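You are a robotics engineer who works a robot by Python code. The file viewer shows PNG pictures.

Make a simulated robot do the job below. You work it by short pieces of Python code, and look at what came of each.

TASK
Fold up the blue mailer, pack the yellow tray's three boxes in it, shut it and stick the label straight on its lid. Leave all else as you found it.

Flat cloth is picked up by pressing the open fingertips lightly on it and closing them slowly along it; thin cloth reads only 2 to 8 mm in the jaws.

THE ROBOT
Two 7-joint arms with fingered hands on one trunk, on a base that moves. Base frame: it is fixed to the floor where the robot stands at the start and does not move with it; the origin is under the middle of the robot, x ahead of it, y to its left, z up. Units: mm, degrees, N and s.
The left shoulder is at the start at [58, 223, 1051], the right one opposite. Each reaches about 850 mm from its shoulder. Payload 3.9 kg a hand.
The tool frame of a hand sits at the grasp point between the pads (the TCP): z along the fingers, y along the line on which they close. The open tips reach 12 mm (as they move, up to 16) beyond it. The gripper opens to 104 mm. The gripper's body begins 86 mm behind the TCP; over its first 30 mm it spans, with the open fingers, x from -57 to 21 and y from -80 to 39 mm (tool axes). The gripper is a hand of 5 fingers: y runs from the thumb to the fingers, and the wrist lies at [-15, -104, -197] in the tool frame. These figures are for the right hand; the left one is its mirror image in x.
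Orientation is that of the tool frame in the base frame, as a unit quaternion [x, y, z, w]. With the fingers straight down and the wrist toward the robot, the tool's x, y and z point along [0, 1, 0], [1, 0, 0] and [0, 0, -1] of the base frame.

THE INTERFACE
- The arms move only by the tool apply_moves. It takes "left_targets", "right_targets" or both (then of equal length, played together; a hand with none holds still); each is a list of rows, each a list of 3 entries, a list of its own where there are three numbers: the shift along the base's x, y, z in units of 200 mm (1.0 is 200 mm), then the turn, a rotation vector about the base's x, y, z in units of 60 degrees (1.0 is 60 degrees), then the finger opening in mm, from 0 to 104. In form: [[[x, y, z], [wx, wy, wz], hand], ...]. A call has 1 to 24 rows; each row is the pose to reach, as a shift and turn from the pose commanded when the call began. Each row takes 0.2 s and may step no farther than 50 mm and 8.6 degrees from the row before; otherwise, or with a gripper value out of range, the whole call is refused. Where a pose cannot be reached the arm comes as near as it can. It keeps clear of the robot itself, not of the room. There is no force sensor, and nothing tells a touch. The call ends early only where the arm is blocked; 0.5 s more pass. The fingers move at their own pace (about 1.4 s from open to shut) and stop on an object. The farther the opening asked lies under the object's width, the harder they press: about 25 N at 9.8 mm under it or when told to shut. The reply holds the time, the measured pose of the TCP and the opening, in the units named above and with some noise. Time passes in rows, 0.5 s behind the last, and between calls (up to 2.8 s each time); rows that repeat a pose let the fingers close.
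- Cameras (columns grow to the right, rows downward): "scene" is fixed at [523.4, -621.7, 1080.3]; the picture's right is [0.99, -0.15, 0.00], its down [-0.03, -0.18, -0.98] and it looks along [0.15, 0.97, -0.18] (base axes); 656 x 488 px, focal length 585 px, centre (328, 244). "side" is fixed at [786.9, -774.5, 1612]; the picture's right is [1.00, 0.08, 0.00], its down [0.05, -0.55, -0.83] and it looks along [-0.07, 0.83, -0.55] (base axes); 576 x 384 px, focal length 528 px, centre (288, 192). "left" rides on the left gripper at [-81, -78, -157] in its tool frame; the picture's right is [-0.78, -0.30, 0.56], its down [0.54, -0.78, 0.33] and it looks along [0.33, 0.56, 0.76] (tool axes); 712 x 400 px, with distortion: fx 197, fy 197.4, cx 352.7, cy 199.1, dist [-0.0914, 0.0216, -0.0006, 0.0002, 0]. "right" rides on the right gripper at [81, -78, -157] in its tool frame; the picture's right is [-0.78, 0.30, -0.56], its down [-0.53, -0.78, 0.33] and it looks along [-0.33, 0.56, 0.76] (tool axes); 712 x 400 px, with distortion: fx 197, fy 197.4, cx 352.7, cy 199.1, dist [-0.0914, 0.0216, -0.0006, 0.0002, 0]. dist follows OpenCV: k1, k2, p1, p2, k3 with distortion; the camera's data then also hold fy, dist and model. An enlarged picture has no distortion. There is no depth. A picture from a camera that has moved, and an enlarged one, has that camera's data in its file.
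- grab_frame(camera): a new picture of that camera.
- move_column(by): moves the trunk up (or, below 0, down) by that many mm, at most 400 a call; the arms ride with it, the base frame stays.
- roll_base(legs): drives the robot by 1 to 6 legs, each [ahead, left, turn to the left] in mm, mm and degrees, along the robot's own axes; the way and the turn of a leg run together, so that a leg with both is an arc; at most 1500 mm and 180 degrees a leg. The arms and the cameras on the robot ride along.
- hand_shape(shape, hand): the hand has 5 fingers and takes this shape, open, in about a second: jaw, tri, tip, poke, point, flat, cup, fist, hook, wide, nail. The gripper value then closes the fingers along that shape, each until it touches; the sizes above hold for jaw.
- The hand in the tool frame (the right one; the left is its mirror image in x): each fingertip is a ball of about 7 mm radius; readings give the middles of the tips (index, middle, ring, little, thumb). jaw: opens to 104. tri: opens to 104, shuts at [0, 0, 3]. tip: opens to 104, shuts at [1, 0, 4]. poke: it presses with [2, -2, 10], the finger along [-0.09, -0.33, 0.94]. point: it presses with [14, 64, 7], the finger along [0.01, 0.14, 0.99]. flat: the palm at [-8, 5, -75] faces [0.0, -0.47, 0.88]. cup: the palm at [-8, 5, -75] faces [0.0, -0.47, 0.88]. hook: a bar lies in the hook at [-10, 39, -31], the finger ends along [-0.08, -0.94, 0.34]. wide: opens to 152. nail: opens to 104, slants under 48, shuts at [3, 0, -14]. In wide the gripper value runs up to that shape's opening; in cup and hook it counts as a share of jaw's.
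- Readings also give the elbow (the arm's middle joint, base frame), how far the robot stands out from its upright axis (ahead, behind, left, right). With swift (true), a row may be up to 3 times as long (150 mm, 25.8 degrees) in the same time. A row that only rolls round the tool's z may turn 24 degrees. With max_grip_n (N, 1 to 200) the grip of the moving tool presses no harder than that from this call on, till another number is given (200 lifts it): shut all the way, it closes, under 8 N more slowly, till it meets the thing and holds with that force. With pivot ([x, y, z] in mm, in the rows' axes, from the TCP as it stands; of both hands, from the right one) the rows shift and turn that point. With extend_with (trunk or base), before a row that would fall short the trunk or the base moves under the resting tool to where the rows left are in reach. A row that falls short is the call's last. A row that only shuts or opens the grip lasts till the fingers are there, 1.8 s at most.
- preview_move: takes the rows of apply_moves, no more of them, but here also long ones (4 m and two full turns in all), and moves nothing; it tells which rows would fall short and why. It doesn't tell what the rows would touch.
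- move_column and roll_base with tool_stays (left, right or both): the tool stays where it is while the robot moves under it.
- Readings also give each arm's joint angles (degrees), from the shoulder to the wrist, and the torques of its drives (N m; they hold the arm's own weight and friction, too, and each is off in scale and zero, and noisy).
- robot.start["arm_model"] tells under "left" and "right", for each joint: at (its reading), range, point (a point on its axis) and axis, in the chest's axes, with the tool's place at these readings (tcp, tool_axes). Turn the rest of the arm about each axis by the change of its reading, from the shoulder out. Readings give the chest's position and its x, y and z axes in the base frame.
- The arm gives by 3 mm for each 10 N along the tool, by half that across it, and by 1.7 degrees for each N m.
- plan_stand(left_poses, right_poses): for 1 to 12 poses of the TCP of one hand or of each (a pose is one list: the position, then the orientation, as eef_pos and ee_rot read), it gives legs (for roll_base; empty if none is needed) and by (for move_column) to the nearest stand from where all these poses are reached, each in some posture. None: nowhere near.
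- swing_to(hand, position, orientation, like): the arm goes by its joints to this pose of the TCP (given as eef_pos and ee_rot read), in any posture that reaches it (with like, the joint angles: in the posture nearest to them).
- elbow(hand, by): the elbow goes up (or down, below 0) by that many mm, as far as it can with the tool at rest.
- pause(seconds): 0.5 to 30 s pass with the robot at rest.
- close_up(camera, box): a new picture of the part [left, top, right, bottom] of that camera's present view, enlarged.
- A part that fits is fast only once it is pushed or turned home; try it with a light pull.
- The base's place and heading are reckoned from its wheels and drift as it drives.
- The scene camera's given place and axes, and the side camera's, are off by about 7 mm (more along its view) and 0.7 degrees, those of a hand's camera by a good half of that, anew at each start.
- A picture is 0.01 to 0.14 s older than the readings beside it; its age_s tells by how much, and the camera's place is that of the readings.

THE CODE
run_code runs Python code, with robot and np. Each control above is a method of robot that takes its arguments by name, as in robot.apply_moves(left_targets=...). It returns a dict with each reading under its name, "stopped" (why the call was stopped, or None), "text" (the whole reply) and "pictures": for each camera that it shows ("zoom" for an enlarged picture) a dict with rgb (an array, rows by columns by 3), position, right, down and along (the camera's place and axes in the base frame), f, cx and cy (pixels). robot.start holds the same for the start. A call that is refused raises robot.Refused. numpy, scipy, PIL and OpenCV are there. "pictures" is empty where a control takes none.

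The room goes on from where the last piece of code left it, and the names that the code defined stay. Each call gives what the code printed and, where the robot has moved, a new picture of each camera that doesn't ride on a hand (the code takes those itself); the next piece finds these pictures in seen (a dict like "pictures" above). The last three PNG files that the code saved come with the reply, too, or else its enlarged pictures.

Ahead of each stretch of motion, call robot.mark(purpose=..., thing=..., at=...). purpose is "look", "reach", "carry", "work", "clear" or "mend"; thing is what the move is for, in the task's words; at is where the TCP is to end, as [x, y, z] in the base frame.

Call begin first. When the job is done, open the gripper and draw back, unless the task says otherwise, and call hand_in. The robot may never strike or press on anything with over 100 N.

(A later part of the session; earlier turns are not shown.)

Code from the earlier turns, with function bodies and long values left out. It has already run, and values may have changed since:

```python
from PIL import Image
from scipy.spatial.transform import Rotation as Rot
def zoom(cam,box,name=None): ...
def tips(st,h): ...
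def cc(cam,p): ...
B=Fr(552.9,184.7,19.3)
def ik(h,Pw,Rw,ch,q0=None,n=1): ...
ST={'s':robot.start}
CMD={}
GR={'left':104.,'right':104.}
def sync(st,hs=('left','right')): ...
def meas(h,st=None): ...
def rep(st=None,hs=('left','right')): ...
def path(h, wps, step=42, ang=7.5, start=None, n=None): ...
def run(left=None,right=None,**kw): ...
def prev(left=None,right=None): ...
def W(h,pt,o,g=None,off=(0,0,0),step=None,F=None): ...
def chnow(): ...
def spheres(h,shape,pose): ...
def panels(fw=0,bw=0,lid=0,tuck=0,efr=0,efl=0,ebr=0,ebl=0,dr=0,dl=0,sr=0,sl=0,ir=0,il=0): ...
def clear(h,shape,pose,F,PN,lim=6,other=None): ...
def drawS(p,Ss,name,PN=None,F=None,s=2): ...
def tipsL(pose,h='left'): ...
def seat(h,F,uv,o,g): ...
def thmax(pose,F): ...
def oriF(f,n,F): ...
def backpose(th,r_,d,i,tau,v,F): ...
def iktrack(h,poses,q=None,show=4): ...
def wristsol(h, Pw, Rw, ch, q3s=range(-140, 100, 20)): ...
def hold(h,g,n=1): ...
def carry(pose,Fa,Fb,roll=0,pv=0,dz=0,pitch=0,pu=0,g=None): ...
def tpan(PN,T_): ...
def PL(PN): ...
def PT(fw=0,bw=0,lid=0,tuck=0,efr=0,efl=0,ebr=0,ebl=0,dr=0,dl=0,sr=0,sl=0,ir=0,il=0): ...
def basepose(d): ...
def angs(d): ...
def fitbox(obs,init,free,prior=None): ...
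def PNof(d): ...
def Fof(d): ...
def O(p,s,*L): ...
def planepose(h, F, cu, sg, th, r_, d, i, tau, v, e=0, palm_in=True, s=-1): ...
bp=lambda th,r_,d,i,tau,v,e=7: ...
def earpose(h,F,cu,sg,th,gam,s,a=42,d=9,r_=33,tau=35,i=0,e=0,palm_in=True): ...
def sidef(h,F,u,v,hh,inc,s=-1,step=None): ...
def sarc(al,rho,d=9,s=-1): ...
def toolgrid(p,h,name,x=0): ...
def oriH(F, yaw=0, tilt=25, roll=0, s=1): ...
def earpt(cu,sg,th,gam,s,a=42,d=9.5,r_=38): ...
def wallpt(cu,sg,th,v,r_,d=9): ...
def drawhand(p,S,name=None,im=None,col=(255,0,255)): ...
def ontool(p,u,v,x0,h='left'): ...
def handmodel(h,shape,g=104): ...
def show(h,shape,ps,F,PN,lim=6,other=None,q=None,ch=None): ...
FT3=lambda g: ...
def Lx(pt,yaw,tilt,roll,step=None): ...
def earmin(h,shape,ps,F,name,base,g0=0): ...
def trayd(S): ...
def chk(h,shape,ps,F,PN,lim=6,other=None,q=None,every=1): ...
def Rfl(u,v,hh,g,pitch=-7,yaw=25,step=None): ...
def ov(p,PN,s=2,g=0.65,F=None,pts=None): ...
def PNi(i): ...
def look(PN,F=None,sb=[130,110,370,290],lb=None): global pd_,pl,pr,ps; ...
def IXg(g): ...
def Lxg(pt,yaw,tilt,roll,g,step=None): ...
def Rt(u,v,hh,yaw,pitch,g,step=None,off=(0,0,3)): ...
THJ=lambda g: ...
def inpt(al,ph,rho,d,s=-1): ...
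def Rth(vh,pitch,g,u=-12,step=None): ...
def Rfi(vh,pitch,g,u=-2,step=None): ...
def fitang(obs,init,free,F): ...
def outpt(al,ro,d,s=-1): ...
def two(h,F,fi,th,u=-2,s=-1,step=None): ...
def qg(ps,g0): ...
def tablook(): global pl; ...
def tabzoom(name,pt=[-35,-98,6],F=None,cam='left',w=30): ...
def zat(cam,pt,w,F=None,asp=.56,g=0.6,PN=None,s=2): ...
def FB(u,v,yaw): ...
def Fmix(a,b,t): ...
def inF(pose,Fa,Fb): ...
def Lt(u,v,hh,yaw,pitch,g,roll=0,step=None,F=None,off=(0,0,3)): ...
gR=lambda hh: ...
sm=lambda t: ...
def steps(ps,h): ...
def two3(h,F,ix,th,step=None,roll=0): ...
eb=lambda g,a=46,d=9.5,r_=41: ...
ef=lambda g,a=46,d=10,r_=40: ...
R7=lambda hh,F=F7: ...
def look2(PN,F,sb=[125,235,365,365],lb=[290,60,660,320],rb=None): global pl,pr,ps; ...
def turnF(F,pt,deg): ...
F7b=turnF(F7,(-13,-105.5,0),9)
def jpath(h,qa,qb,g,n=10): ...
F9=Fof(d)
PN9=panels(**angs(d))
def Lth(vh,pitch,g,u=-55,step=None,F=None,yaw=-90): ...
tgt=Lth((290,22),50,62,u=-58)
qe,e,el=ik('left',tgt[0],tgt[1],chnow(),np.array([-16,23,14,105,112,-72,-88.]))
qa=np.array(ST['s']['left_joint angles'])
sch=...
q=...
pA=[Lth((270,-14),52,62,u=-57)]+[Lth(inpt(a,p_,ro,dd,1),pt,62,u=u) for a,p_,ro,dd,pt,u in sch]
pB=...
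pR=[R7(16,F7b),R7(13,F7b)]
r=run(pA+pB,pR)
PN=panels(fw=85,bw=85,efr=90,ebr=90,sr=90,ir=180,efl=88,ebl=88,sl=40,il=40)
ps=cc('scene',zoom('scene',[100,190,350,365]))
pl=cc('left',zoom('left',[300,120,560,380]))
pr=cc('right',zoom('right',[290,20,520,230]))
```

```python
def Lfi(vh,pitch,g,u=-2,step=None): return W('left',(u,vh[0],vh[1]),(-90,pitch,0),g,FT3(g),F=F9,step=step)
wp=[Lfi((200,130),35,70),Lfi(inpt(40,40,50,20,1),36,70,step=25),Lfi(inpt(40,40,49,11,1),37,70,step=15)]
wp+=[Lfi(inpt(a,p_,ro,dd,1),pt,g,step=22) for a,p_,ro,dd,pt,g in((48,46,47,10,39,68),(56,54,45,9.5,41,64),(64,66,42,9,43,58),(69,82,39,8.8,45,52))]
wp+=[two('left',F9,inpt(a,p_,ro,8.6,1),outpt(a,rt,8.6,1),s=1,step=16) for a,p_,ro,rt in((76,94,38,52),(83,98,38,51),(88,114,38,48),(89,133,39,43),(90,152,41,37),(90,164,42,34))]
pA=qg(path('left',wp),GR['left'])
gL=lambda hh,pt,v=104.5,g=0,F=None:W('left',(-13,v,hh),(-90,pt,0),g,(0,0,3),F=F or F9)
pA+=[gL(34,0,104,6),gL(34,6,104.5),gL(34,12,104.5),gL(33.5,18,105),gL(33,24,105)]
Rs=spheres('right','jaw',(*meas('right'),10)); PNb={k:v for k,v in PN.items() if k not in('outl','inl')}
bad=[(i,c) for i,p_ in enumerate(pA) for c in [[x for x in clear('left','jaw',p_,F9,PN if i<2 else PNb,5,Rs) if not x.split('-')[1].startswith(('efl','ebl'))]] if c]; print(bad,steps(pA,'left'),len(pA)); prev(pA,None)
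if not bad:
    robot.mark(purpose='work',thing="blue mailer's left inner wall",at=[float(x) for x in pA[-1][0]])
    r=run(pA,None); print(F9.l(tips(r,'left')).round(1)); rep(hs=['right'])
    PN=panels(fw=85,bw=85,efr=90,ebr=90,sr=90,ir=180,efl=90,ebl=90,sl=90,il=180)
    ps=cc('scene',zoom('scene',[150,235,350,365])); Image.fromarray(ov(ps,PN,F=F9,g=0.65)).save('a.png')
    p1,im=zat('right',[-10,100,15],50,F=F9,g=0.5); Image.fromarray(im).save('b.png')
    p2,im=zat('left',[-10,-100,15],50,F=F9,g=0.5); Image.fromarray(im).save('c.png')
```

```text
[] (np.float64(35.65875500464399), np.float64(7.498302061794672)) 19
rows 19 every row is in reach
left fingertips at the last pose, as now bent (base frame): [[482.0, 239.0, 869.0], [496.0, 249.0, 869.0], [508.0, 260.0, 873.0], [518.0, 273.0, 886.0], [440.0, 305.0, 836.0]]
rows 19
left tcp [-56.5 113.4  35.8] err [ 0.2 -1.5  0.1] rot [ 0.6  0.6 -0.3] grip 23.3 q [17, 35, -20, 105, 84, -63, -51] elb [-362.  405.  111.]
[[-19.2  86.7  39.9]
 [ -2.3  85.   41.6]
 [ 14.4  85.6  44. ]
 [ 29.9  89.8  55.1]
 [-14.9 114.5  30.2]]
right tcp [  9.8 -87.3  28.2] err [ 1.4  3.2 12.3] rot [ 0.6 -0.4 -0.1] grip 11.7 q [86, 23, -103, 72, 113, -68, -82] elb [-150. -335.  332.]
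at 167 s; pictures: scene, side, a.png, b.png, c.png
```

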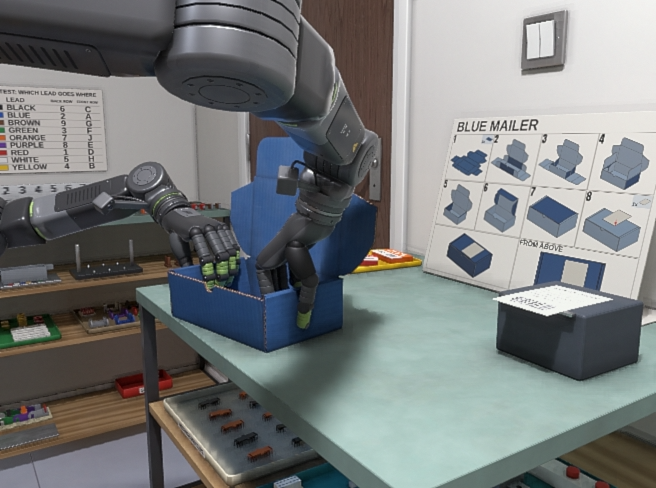

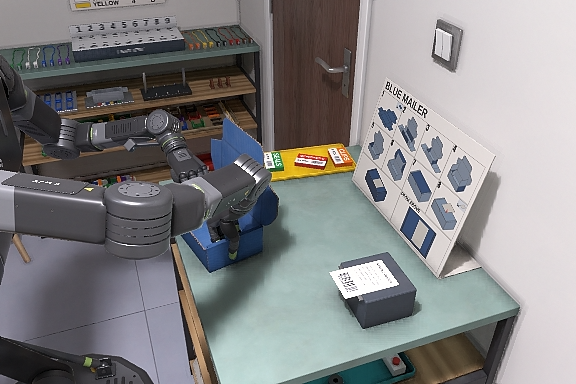

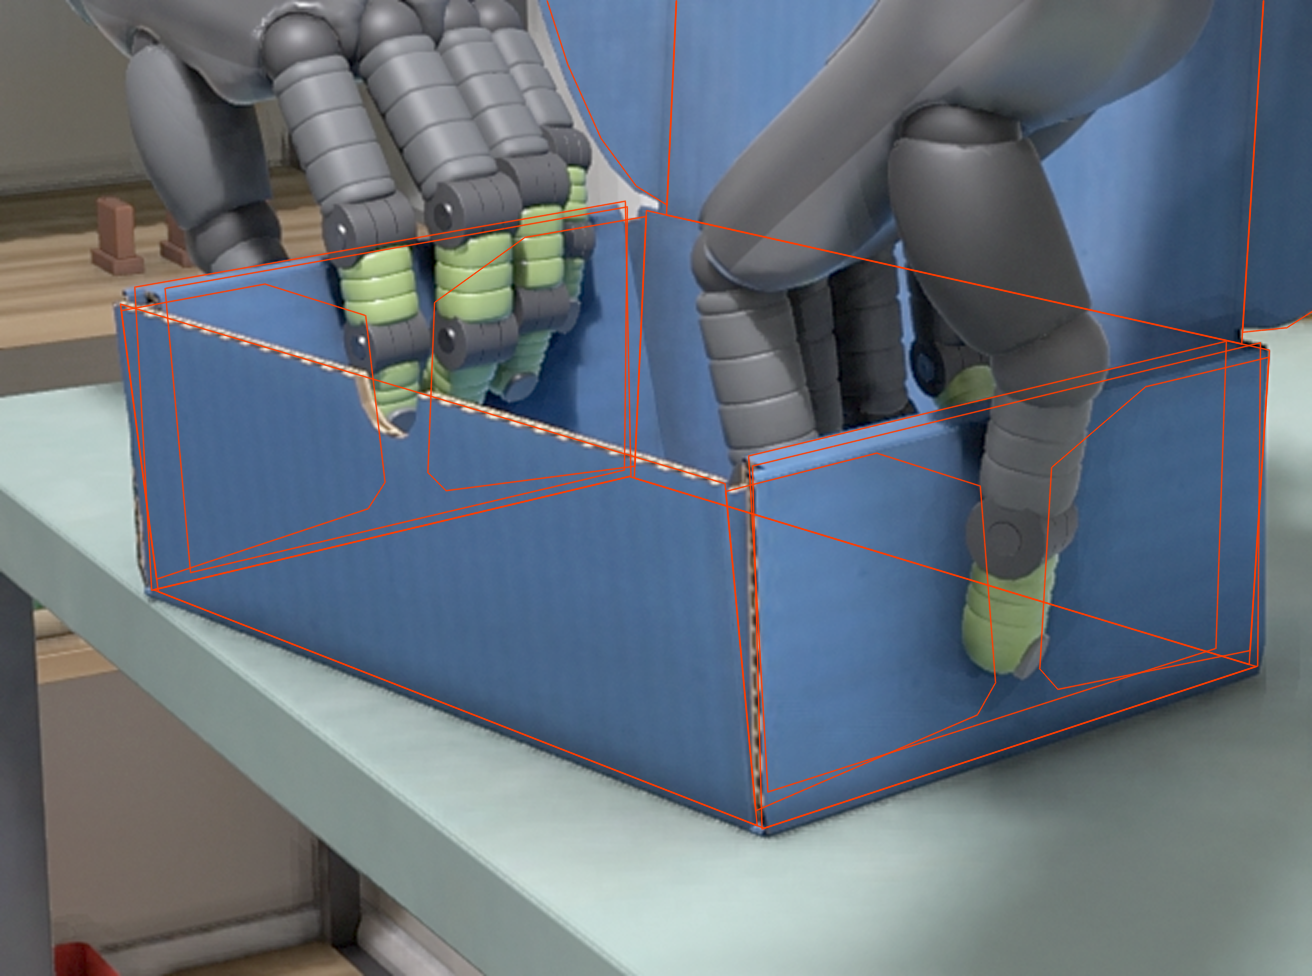

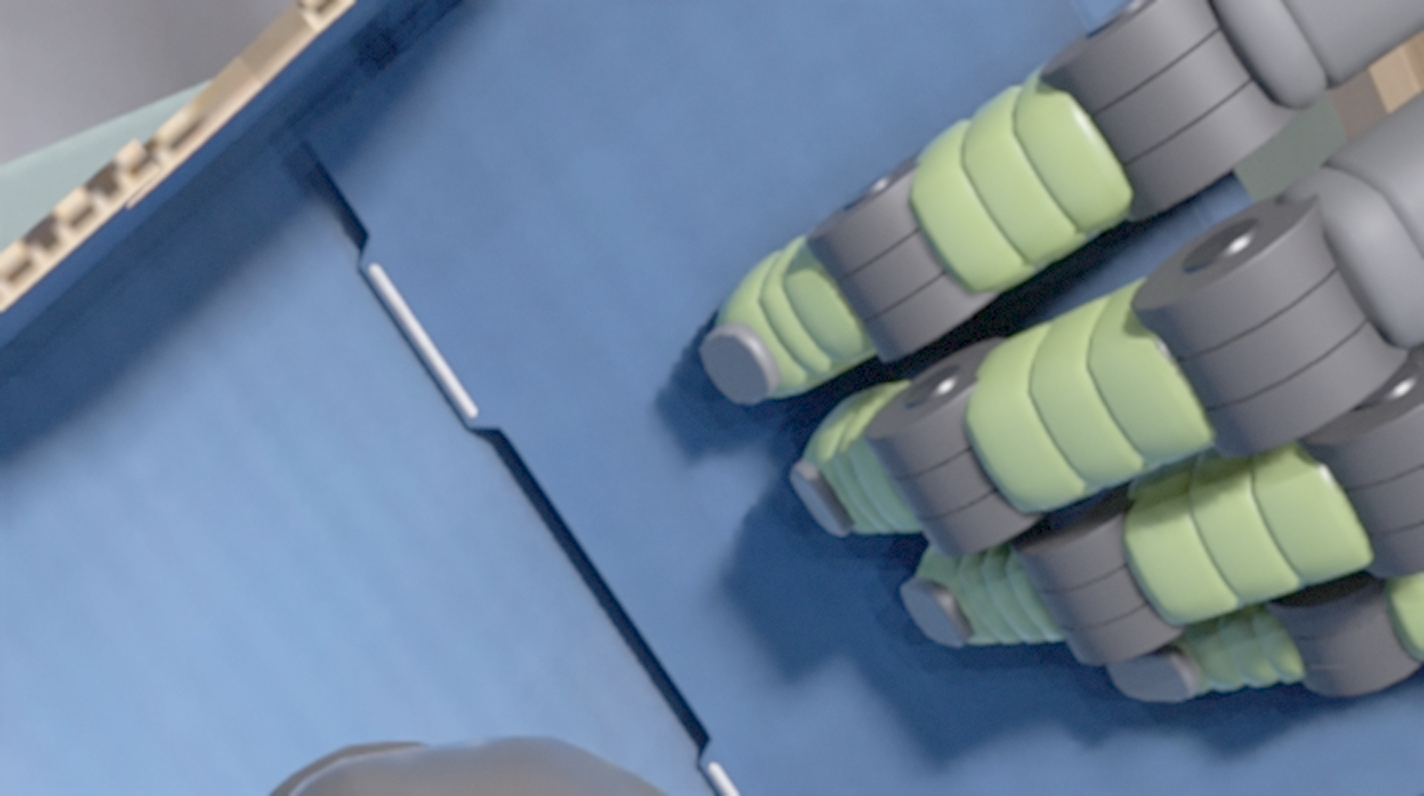

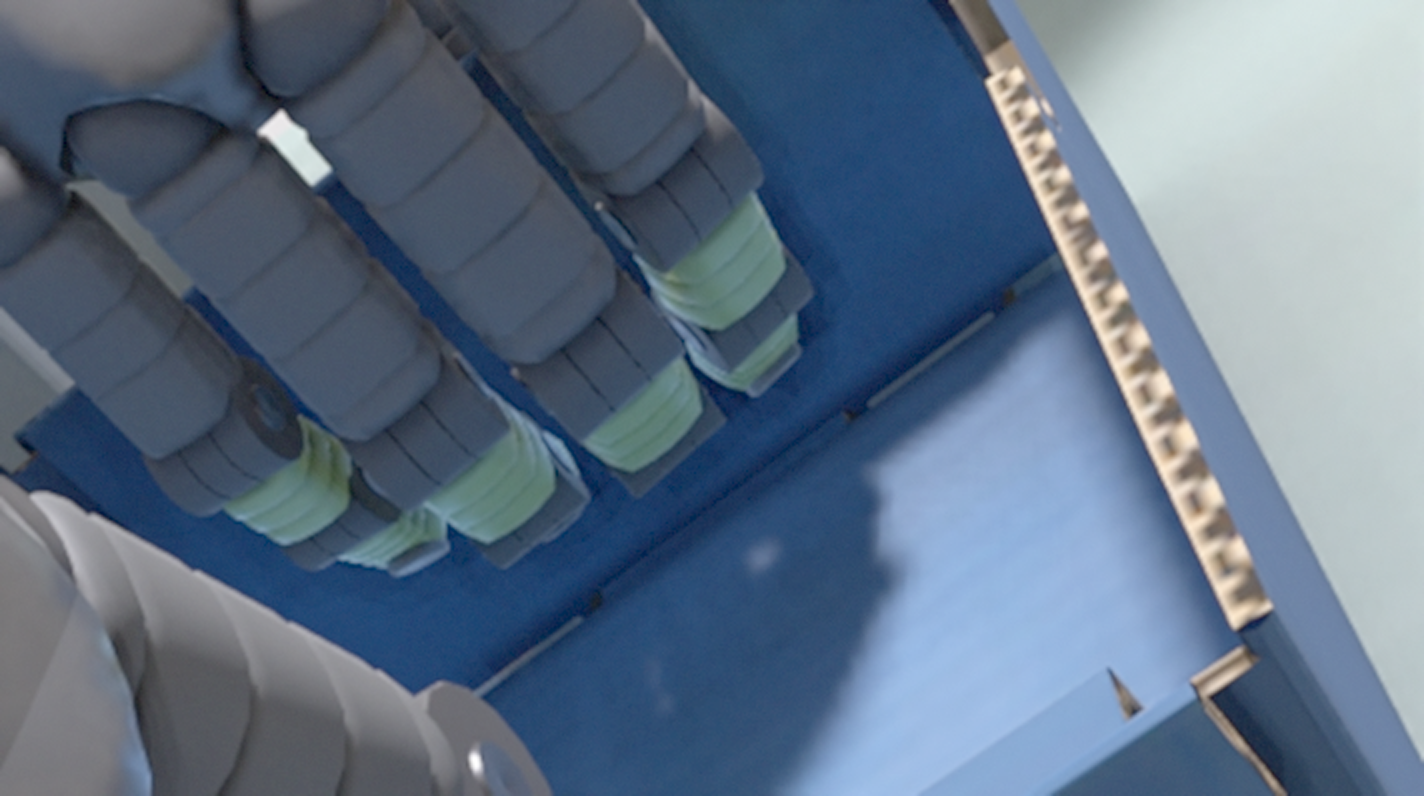

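```python
robot.mark(purpose='mend',thing="blue mailer's left inner wall",at=[float(x) for x in gL(24,0)[0]])
pA=[gL(34,22,100,28),gL(31,15,99.5,28),gL(28,8,99,28),gL(25,1,98.5,28),gL(24,-3,98.5,28),gL(24,-3,99.5,0)]
r=run(pA+[gL(24,-3,99.5,0)],None); print(F9.l(tips(r,'left')).round(1))
pA=[gL(24.3,3,100.5),gL(24.6,9,102),gL(24.6,14,103),gL(24.3,19,104)]
r=run(pA,None); print(F9.l(tips(r,'left')).round(1))
ps=cc('scene',zoom('scene',[150,235,350,365])); Image.fromarray(ov(ps,PN,F=F9,g=0.65)).save('a.png')
p1,im=zat('right',[-10,100,15],50,F=F9,g=0.5); Image.fromarray(im).save('b.png')
```

```text
rows 7
left tcp [-53.6 110.5  26.4] err [ 0.9  2.1 -0.6] rot [ 0.3  0.4 -0. ] grip 19.9 q [34, 32, -36, 106, 62, -81, -28] elb [-289.  384.  137.]
[[-18.2  87.5  22.4]
 [ -0.9  86.1  23.7]
 [ 15.   86.6  26.2]
 [ 30.3  83.4  36.7]
 [-13.  112.3  25.8]]
rows 4
left tcp [-54.9 114.1  26.1] err [ 1.4  0.3 -1. ] rot [ 0.8  0.5 -0.3] grip 12.8 q [20, 36, -24, 106, 79, -64, -46] elb [-352.  404.  117.]
[[-17.4  93.1  26.5]
 [ -2.5  92.5  27.9]
 [ 15.8  93.   29.7]
 [ 31.8  94.2  42.2]
 [-12.9 111.6  23.2]]
at 171 s; pictures: scene, side, a.png, b.png
```

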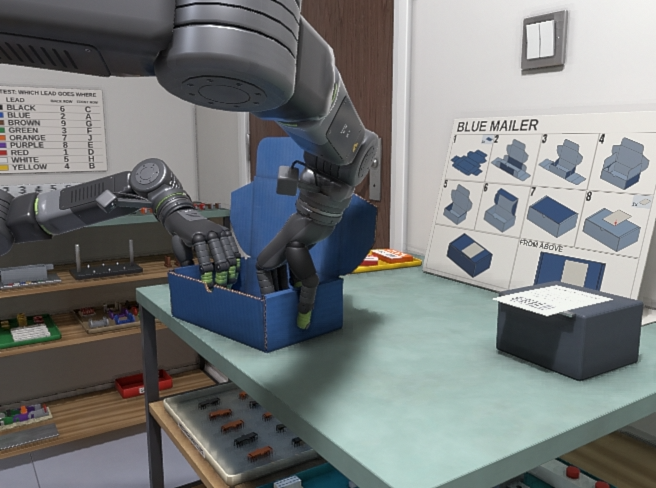

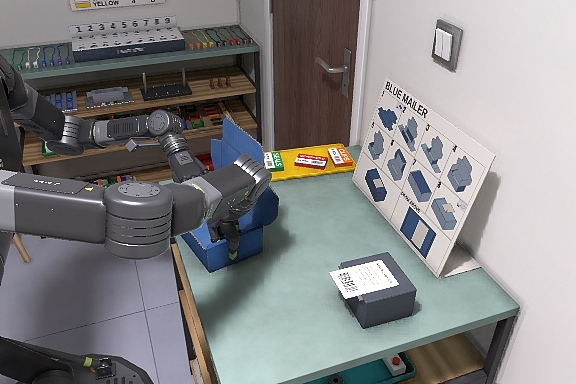

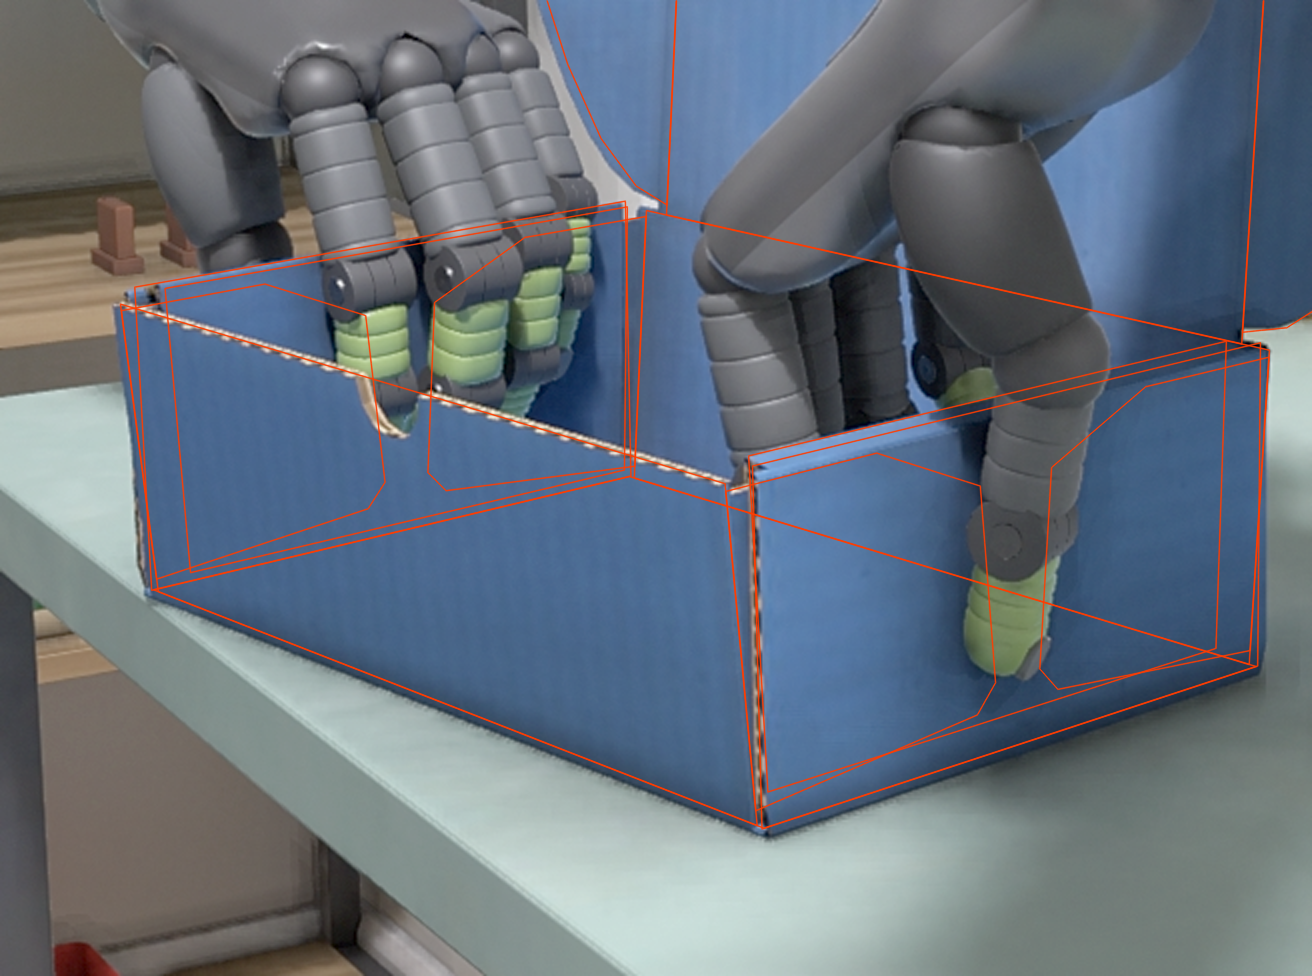

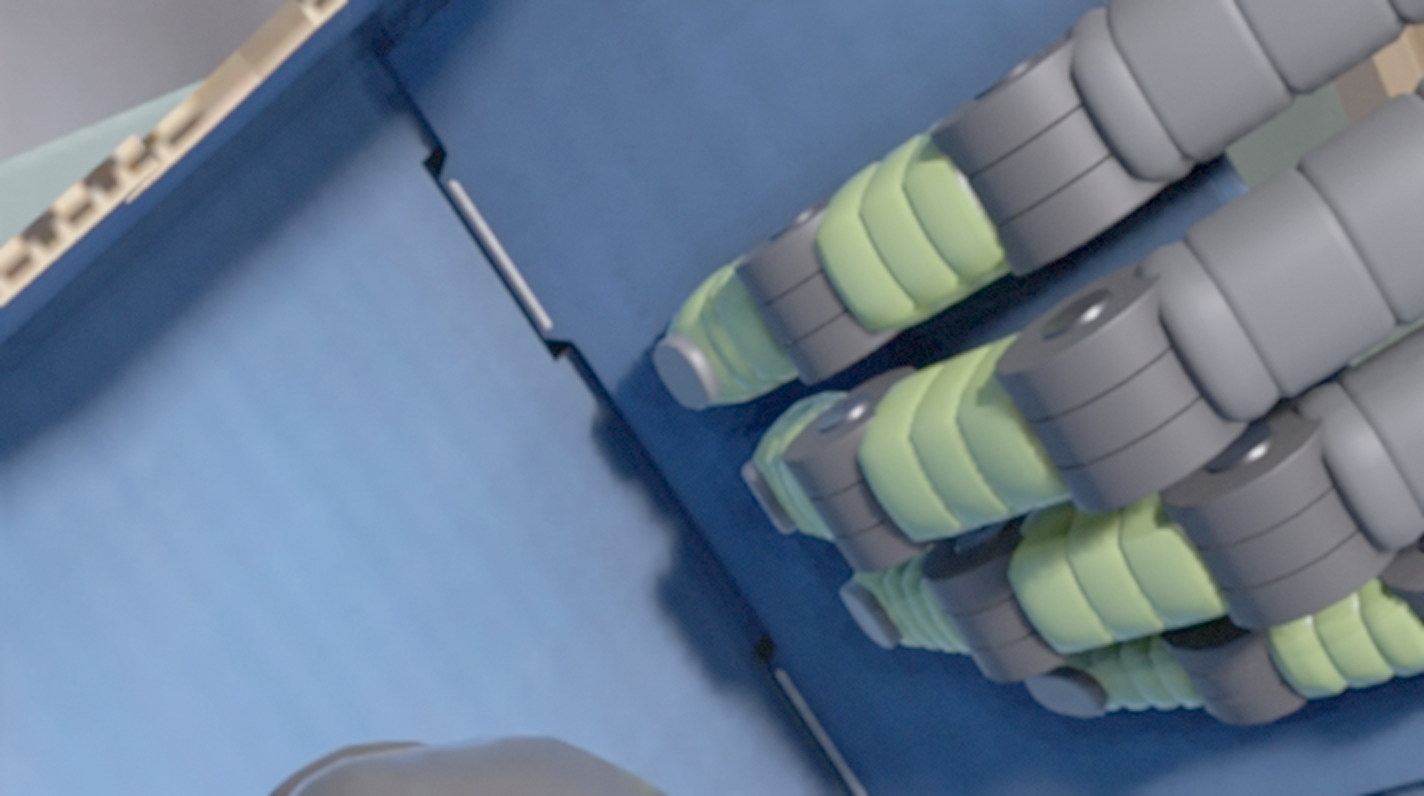

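```python
i0=zat('right',[-10,100,15],50,F=F9,g=0.5,s=1)[1]
pA=[gL(hh,pt,103.5) for hh,pt in((23,13),(21.5,6),(20,-1),(18,-7),(15,-11),(11,-14))]
cR=F9.l(CMD['right'][0]+CMD['right'][1]@[0,0,3]); yR=np.degrees(np.arctan2(*(F9.R.T@CMD['right'][1][:,1])[[1,0]])); print(cR,yR)
pR=[W('right',cR,(y,-14,0),0,(0,0,3),F=F9) for y in np.linspace(yR,91,7)[1:]]
robot.mark(purpose='work',thing="blue mailer's left tabs",at=[float(x) for x in pA[-1][0]])
r=run(pA,pR); print(F9.l(tips(r,'left')).round(1)); print(F9.l(tips(r,'right')).round(1))
ps=cc('scene',zoom('scene',[150,235,350,365])); Image.fromarray(ov(ps,PN,F=F9,g=0.65)).save('a.png')
p1,im=zat('right',[-10,100,15],50,F=F9,g=0.5); Image.fromarray(im).save('b.png')
p2,im=zat('left',[-10,-100,15],50,F=F9,g=0.5); Image.fromarray(im).save('c.png')
```

```text
[ -14.8 -110.    13. ] 105.90725677800513
rows 6
left tcp [-54.1 111.5  23.6] err [ 1.5 -0.1  9.7] rot [-0.2 -0.3 -0.1] grip 12.9 q [40, 29, -43, 103, 58, -89, -23] elb [-260.  370.  150.]
right tcp [  9.3 -86.9  27.9] err [ 0.7  3.6 12. ] rot [ 0.8 -0.5 -0.1] grip 11.9 q [86, 25, -105, 76, 112, -61, -67] elb [-154. -349.  336.]
[[-17.9  94.1  18.8]
 [ -1.3  93.1  21.3]
 [ 14.6  93.2  23.1]
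 [ 29.4  87.6  33.5]
 [-12.6 111.5  25.1]]
[[ -19.7  -98.6   24.1]
 [  -2.7  -98.2   25.6]
 [  13.5  -96.1   26.4]
 [  29.   -92.6   37.3]
 [ -14.8 -116.    28.4]]
at 172 s; pictures: scene, side, a.png, b.png, c.png
```

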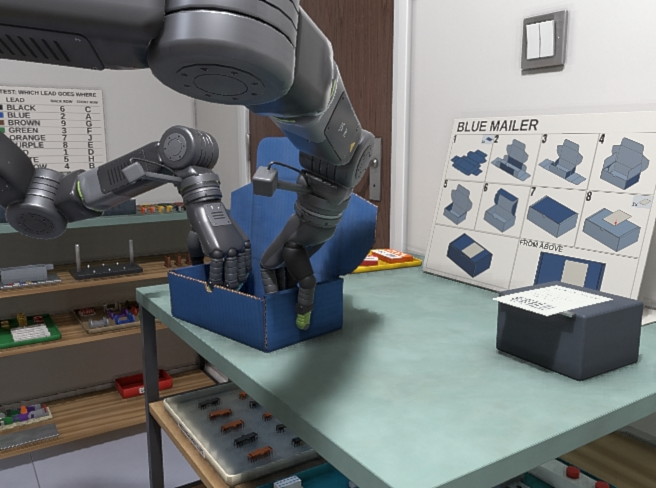

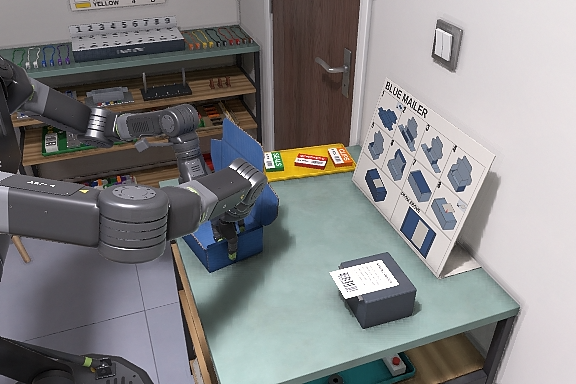

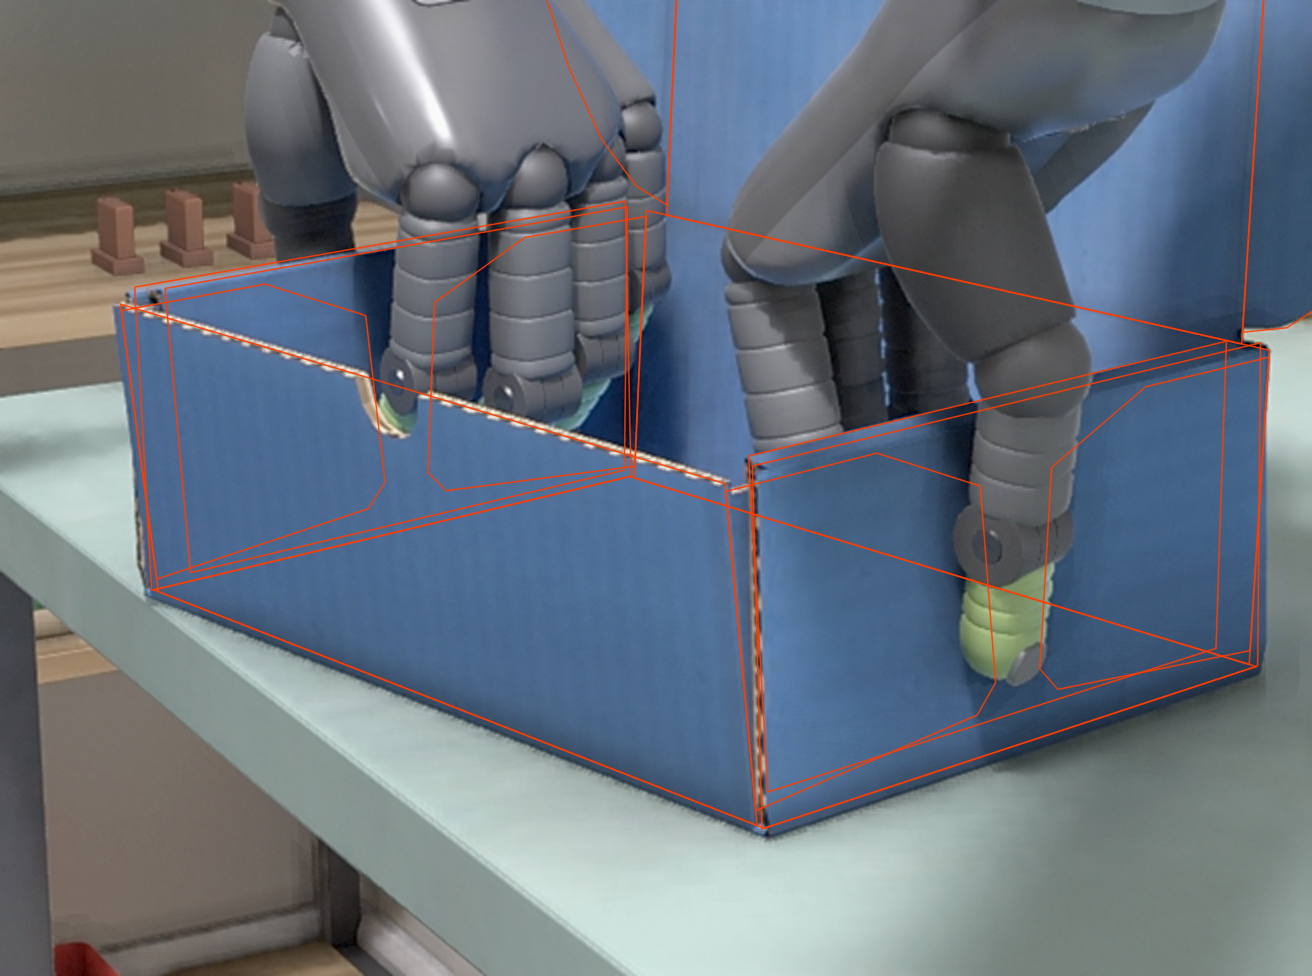

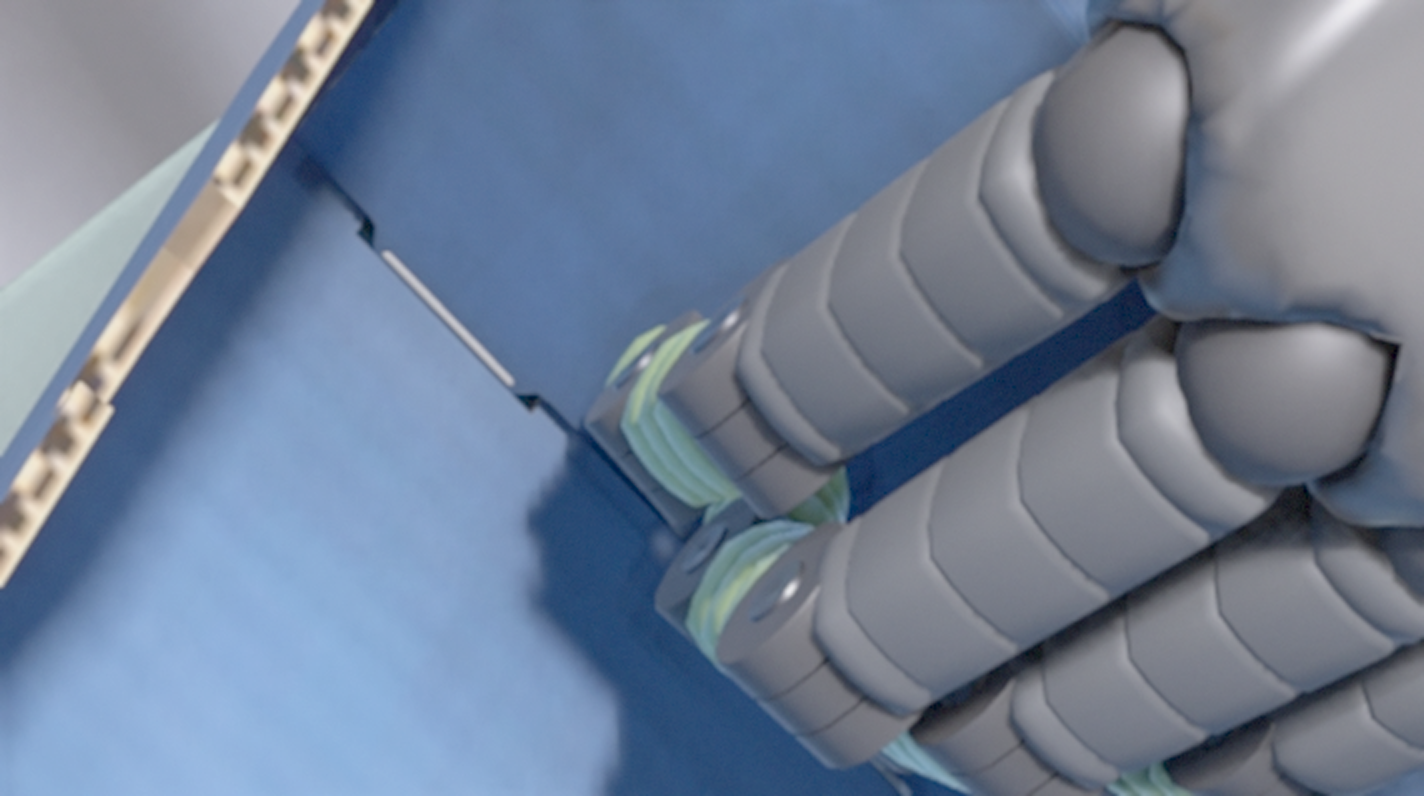

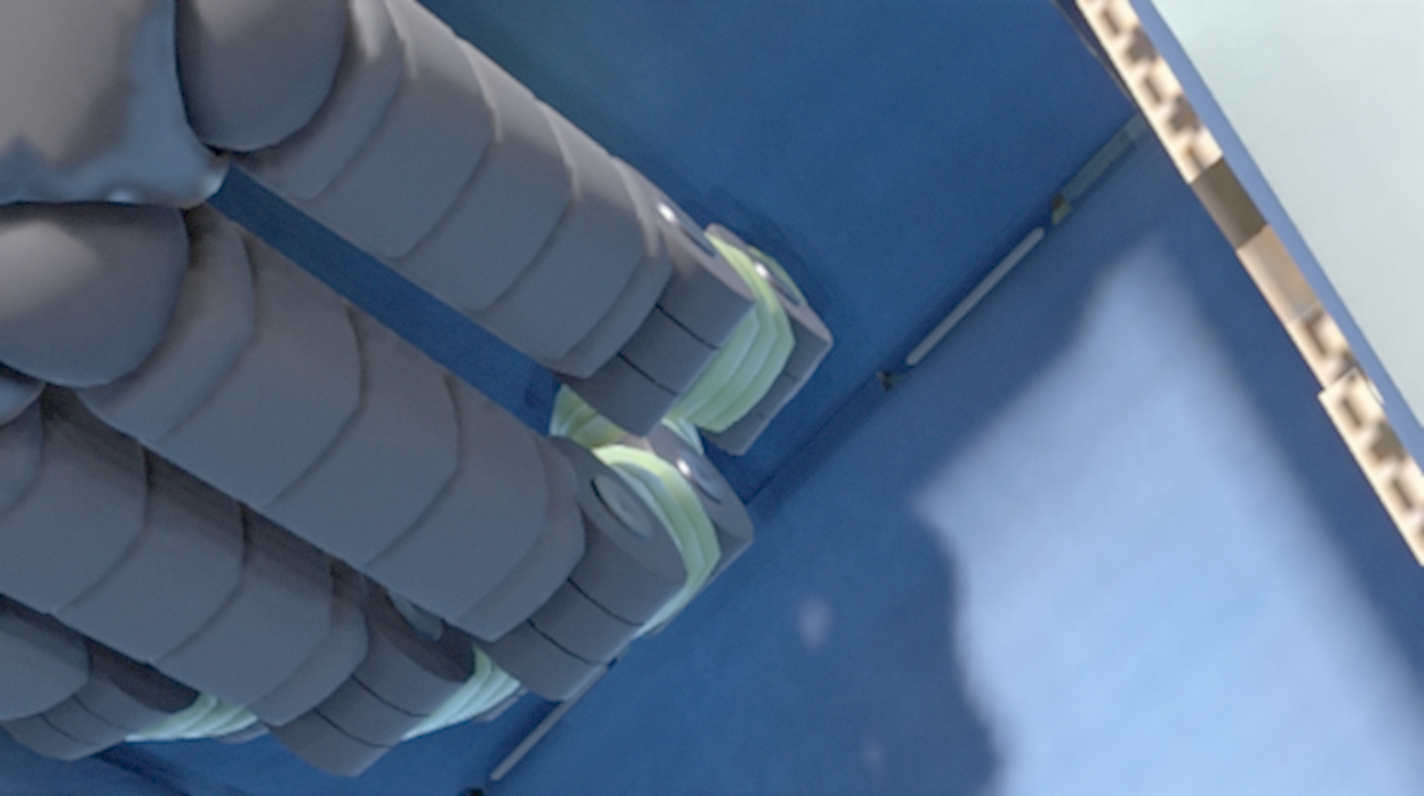

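```python
print([l for l in ST['s']['text'].split('\n') if not l.startswith(('left_','right_'))])
FA=FB(22,8,0)
st={h:(meas(h)[0]+[0,0,-1.0],CMD[h][1],0.) for h in('left','right')}
pC={h:[] for h in st}
for h in st:
    pC[h].append(((CMD[h][0]+st[h][0])/2,st[h][1],0.)); pC[h].append(st[h])
    for t in(0.12,0.38,0.66,0.9,1): pC[h].append(inF(st[h],F9,Fmix(F9,FA,t)))
    e=pC[h][-1]; pC[h].append((e[0]+[0,0,-3],e[1],0.))
print(steps(pC['left'],'left'),steps(pC['right'],'right')); prev(pC['left'],pC['right'])
robot.mark(purpose='carry',thing='blue mailer',at=[float(x) for x in pC['left'][-1][0]])
r=run(pC['left'],pC['right'])
for h in st: print(FA.l(tips(r,h)).round(1))
PNA=panels(fw=85,bw=85,efr=90,ebr=90,sr=90,ir=180,efl=90,ebl=90,sl=90,il=180)
ps=cc('scene',zoom('scene',[160,120,420,365])); Image.fromarray(ov(ps,PNA,F=FA,g=0.65)).save('a.png')
pd_=cc('side',zoom('side',[160,110,400,290])); Image.fromarray(ov(pd_,PNA,F=FA,g=0.8)).save('b.png')
```

```text
['time_s: 172.1', "left joints allow a turn about the tool's z of: [160.0, -110.0]", "right joints allow a turn about the tool's z of: [210.0, -110.0]", 'trunk travel left (down, up): [-304.0, 87.0]', 'robot x, y, heading: [106.8, 26.5, 18.9]', 'stands out: [569.0, 366.0, 448.0, 421.0]', 'chest position: [82.4, 20.1, 1189.9]', 'chest axes: [[0.9457, 0.3241, -0.0254], [-0.3242, 0.946, -0.0001], [0.024, 0.0083, 0.9997]]']
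(np.float64(18.1056561206499), np.float64(5.0659681021585605)) (np.float64(5.788322169274834), np.float64(5.065968102158557))
rows 8 every row is in reach
left fingertips at the last pose, as now bent (base frame): [[525.0, 282.0, 836.0], [541.0, 288.0, 838.0], [556.0, 293.0, 839.0], [572.0, 292.0, 850.0], [523.0, 301.0, 842.0]]
right fingertips at the last pose, as now bent (base frame): [[584.0, 99.0, 840.0], [600.0, 106.0, 841.0], [616.0, 112.0, 843.0], [628.0, 121.0, 853.0], [595.0, 84.0, 844.0]]
rows 8
left tcp [ 13.  108.6  24.5] err [ 2.6 -1.6  4.9] rot [ 0.2 -0.1  0.3] grip 12.9 q [50, 22, -45, 82, 65, -91, -49] elb [-214.  336.  176.]
right tcp [  9.9 -98.8  28.3] err [ 0.9 -0.7  4.4] rot [ 0.3 -0.4  0.3] grip 11.3 q [89, 29, -108, 82, 108, -53, -47] elb [-163. -368.  350.]
[[-15.2  92.5  19.7]
 [  2.8  91.5  21. ]
 [ 17.2  90.6  22.7]
 [ 32.2  86.2  34.2]
 [-10.  109.9  26.1]]
[[ -18.9  -99.5   24.5]
 [  -1.9  -98.9   25.9]
 [  14.3  -96.7   26.6]
 [  29.8  -93.    37.4]
 [ -12.5 -118.4   29.1]]
at 174 s; pictures: scene, side, a.png, b.png
```

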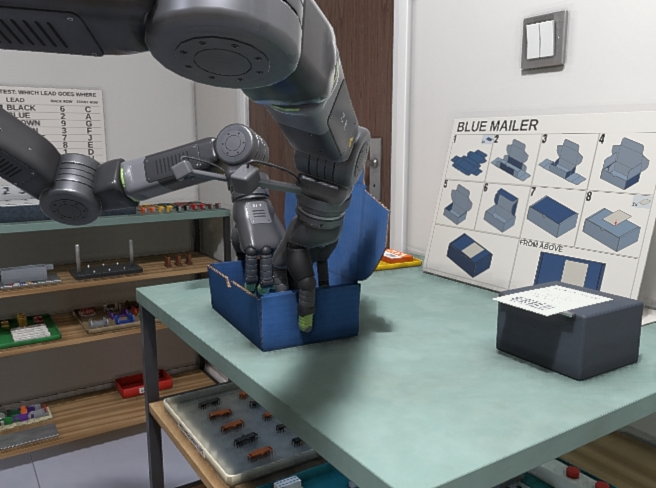

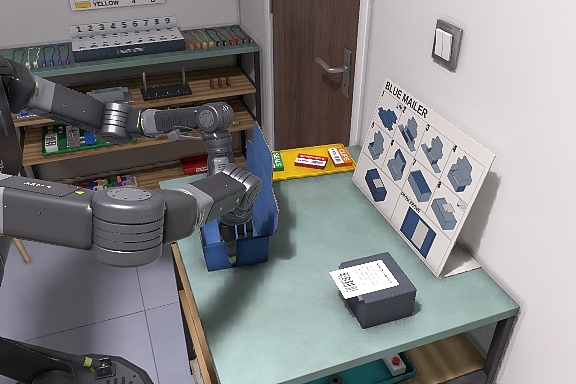

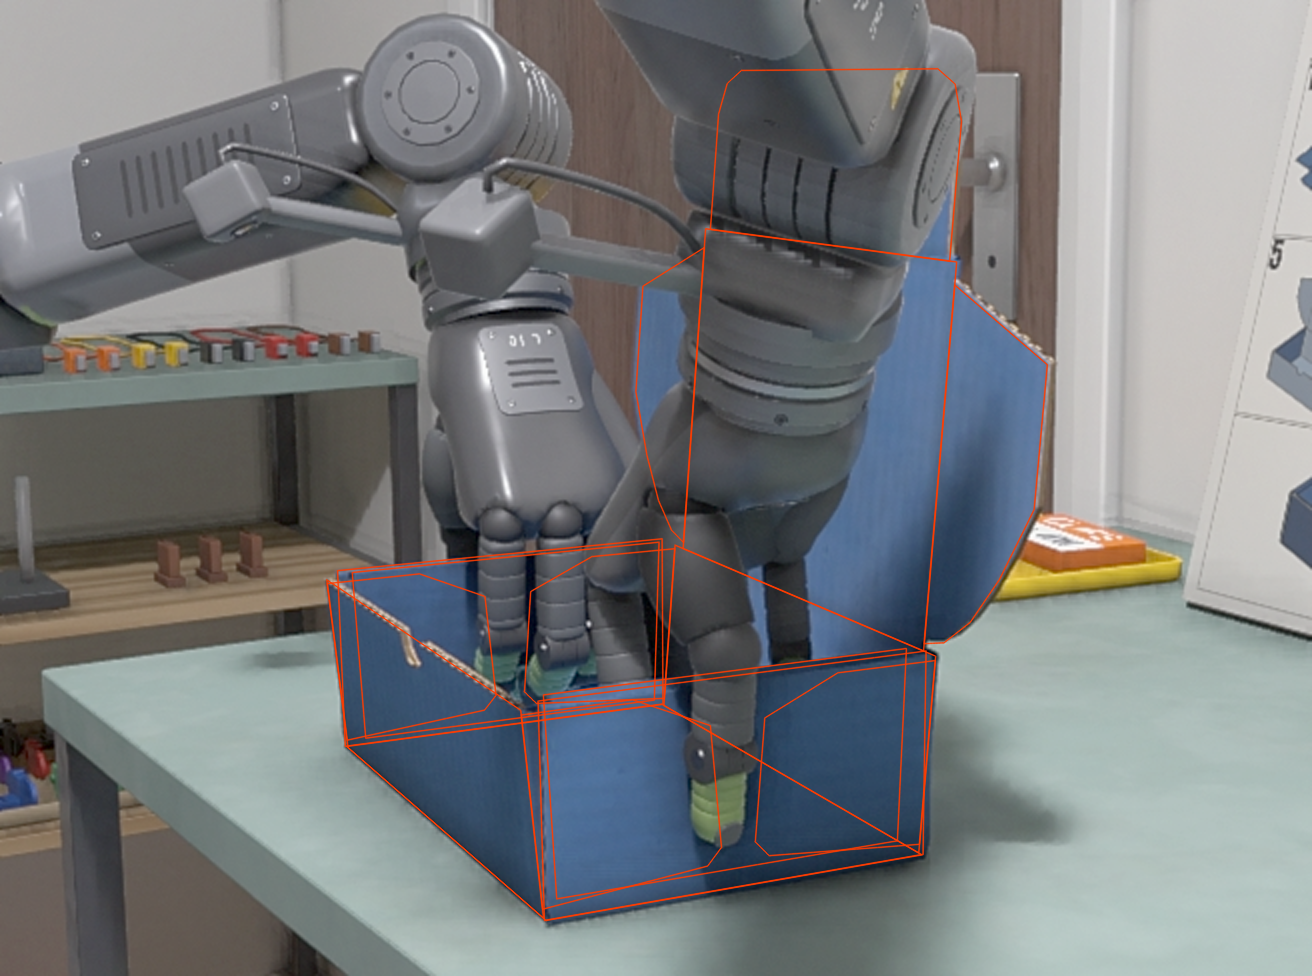

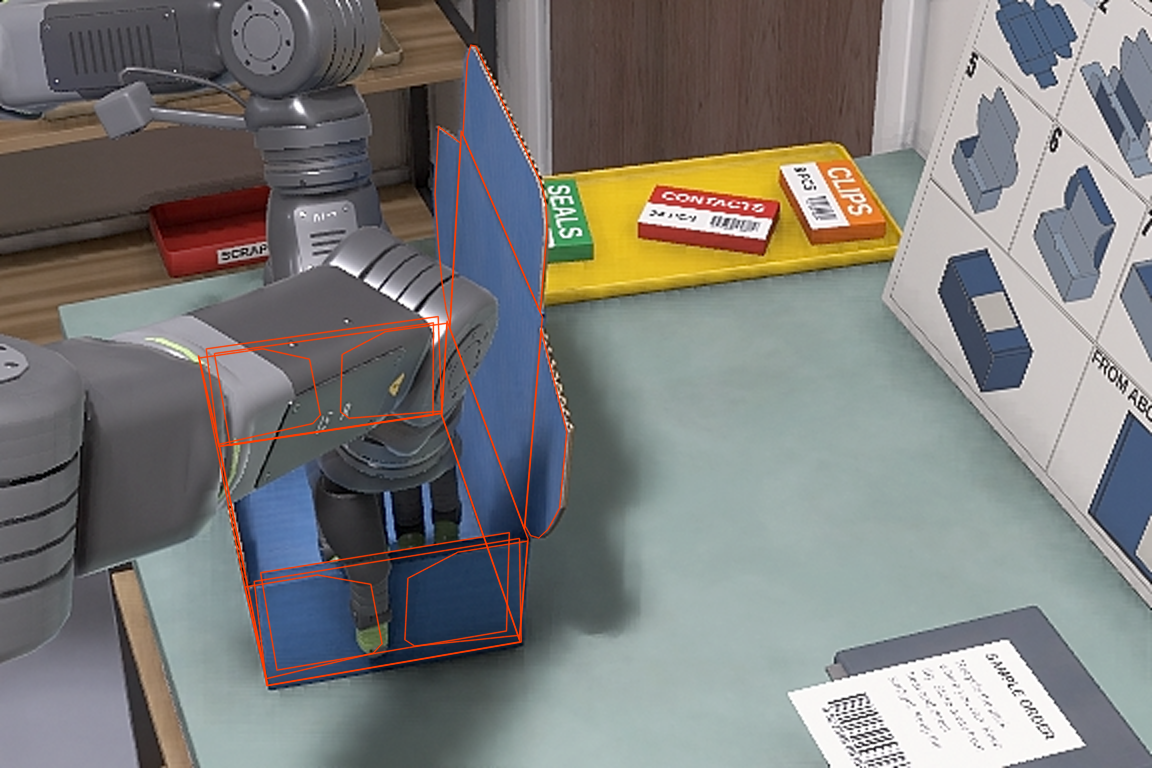

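```python
import inspect
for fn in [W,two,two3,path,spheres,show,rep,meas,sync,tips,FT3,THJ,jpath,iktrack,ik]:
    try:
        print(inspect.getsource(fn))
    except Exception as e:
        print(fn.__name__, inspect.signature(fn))
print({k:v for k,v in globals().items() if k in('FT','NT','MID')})
ps=cc('scene',zoom('scene',[150,150,430,358])); Image.fromarray(ov(ps,PNA,F=FA,g=0.65)).save('a.png')
p2=cc('side',robot.grab_frame(camera='side')['pictures']['side']); Image.fromarray(ov(p2,{},F=FA,g=0.75)).save('b.png')
```

```text
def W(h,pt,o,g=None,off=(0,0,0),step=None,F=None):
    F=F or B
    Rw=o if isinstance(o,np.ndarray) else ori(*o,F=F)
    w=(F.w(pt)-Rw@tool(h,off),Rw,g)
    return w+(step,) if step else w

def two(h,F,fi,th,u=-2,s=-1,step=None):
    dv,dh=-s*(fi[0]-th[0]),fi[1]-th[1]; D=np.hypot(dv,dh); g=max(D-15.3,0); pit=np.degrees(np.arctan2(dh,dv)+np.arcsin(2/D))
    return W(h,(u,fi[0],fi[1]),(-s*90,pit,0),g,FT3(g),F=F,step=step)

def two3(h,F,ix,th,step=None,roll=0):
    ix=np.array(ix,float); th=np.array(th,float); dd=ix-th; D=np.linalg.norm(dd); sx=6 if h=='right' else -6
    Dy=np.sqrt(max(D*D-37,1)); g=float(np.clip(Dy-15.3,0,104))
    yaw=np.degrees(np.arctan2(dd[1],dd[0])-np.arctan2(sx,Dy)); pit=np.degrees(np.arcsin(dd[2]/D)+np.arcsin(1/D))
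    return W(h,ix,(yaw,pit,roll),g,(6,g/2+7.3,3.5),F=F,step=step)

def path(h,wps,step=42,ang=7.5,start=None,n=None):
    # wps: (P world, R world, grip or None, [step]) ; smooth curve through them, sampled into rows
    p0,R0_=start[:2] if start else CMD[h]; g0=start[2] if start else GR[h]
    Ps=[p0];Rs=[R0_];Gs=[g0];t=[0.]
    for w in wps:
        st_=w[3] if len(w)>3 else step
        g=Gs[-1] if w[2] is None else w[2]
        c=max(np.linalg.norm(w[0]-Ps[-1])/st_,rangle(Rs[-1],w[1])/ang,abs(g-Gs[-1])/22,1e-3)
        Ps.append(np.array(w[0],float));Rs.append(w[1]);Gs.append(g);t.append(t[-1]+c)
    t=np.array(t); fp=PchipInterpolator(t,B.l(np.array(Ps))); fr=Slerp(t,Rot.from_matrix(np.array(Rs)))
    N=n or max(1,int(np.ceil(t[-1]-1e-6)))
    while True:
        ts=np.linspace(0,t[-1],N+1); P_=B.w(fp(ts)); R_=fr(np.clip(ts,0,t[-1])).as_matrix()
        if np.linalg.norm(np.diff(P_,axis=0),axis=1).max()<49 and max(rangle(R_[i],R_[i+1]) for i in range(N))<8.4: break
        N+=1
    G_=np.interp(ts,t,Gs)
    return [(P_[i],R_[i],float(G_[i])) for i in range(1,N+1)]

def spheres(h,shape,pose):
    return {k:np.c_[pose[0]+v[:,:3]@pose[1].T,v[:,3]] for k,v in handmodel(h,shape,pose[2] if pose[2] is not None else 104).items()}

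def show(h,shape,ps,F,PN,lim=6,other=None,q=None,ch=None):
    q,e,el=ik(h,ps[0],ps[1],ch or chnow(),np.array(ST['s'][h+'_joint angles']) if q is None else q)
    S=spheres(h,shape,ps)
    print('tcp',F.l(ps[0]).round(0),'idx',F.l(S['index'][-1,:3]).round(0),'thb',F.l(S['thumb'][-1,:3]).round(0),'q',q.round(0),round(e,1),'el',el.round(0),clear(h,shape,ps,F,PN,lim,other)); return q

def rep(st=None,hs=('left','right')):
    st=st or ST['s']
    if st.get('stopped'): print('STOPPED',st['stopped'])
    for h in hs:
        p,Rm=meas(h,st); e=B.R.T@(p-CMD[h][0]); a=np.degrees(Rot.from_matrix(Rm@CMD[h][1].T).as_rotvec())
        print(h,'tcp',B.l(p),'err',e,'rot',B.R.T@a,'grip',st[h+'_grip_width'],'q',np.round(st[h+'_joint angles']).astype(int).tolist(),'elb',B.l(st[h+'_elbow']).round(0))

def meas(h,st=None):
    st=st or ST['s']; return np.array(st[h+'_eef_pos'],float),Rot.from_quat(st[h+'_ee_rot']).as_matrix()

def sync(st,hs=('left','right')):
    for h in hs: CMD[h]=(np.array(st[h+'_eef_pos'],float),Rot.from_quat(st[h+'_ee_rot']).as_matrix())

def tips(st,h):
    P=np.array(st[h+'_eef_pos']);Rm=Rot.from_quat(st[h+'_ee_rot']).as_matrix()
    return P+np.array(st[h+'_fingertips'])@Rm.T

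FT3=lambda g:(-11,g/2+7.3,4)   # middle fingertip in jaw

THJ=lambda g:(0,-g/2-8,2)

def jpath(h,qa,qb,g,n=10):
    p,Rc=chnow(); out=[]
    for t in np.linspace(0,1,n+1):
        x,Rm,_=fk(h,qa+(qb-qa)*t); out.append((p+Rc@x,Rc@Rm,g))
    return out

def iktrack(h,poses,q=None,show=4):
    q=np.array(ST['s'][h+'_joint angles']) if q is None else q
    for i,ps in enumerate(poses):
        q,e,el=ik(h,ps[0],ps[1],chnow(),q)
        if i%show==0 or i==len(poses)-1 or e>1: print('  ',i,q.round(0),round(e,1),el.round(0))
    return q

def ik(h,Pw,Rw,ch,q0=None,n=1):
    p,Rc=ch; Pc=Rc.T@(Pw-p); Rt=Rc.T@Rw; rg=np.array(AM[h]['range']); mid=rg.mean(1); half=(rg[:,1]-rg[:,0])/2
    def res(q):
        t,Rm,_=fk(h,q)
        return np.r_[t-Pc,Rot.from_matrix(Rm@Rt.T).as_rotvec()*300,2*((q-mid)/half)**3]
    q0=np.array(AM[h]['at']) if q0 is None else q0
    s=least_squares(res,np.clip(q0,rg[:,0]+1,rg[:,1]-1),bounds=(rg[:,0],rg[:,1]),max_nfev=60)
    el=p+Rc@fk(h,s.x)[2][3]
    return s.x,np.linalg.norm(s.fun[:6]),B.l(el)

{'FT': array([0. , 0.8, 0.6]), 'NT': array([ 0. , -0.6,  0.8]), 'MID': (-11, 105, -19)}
at 174 s; pictures: a.png, b.png
```

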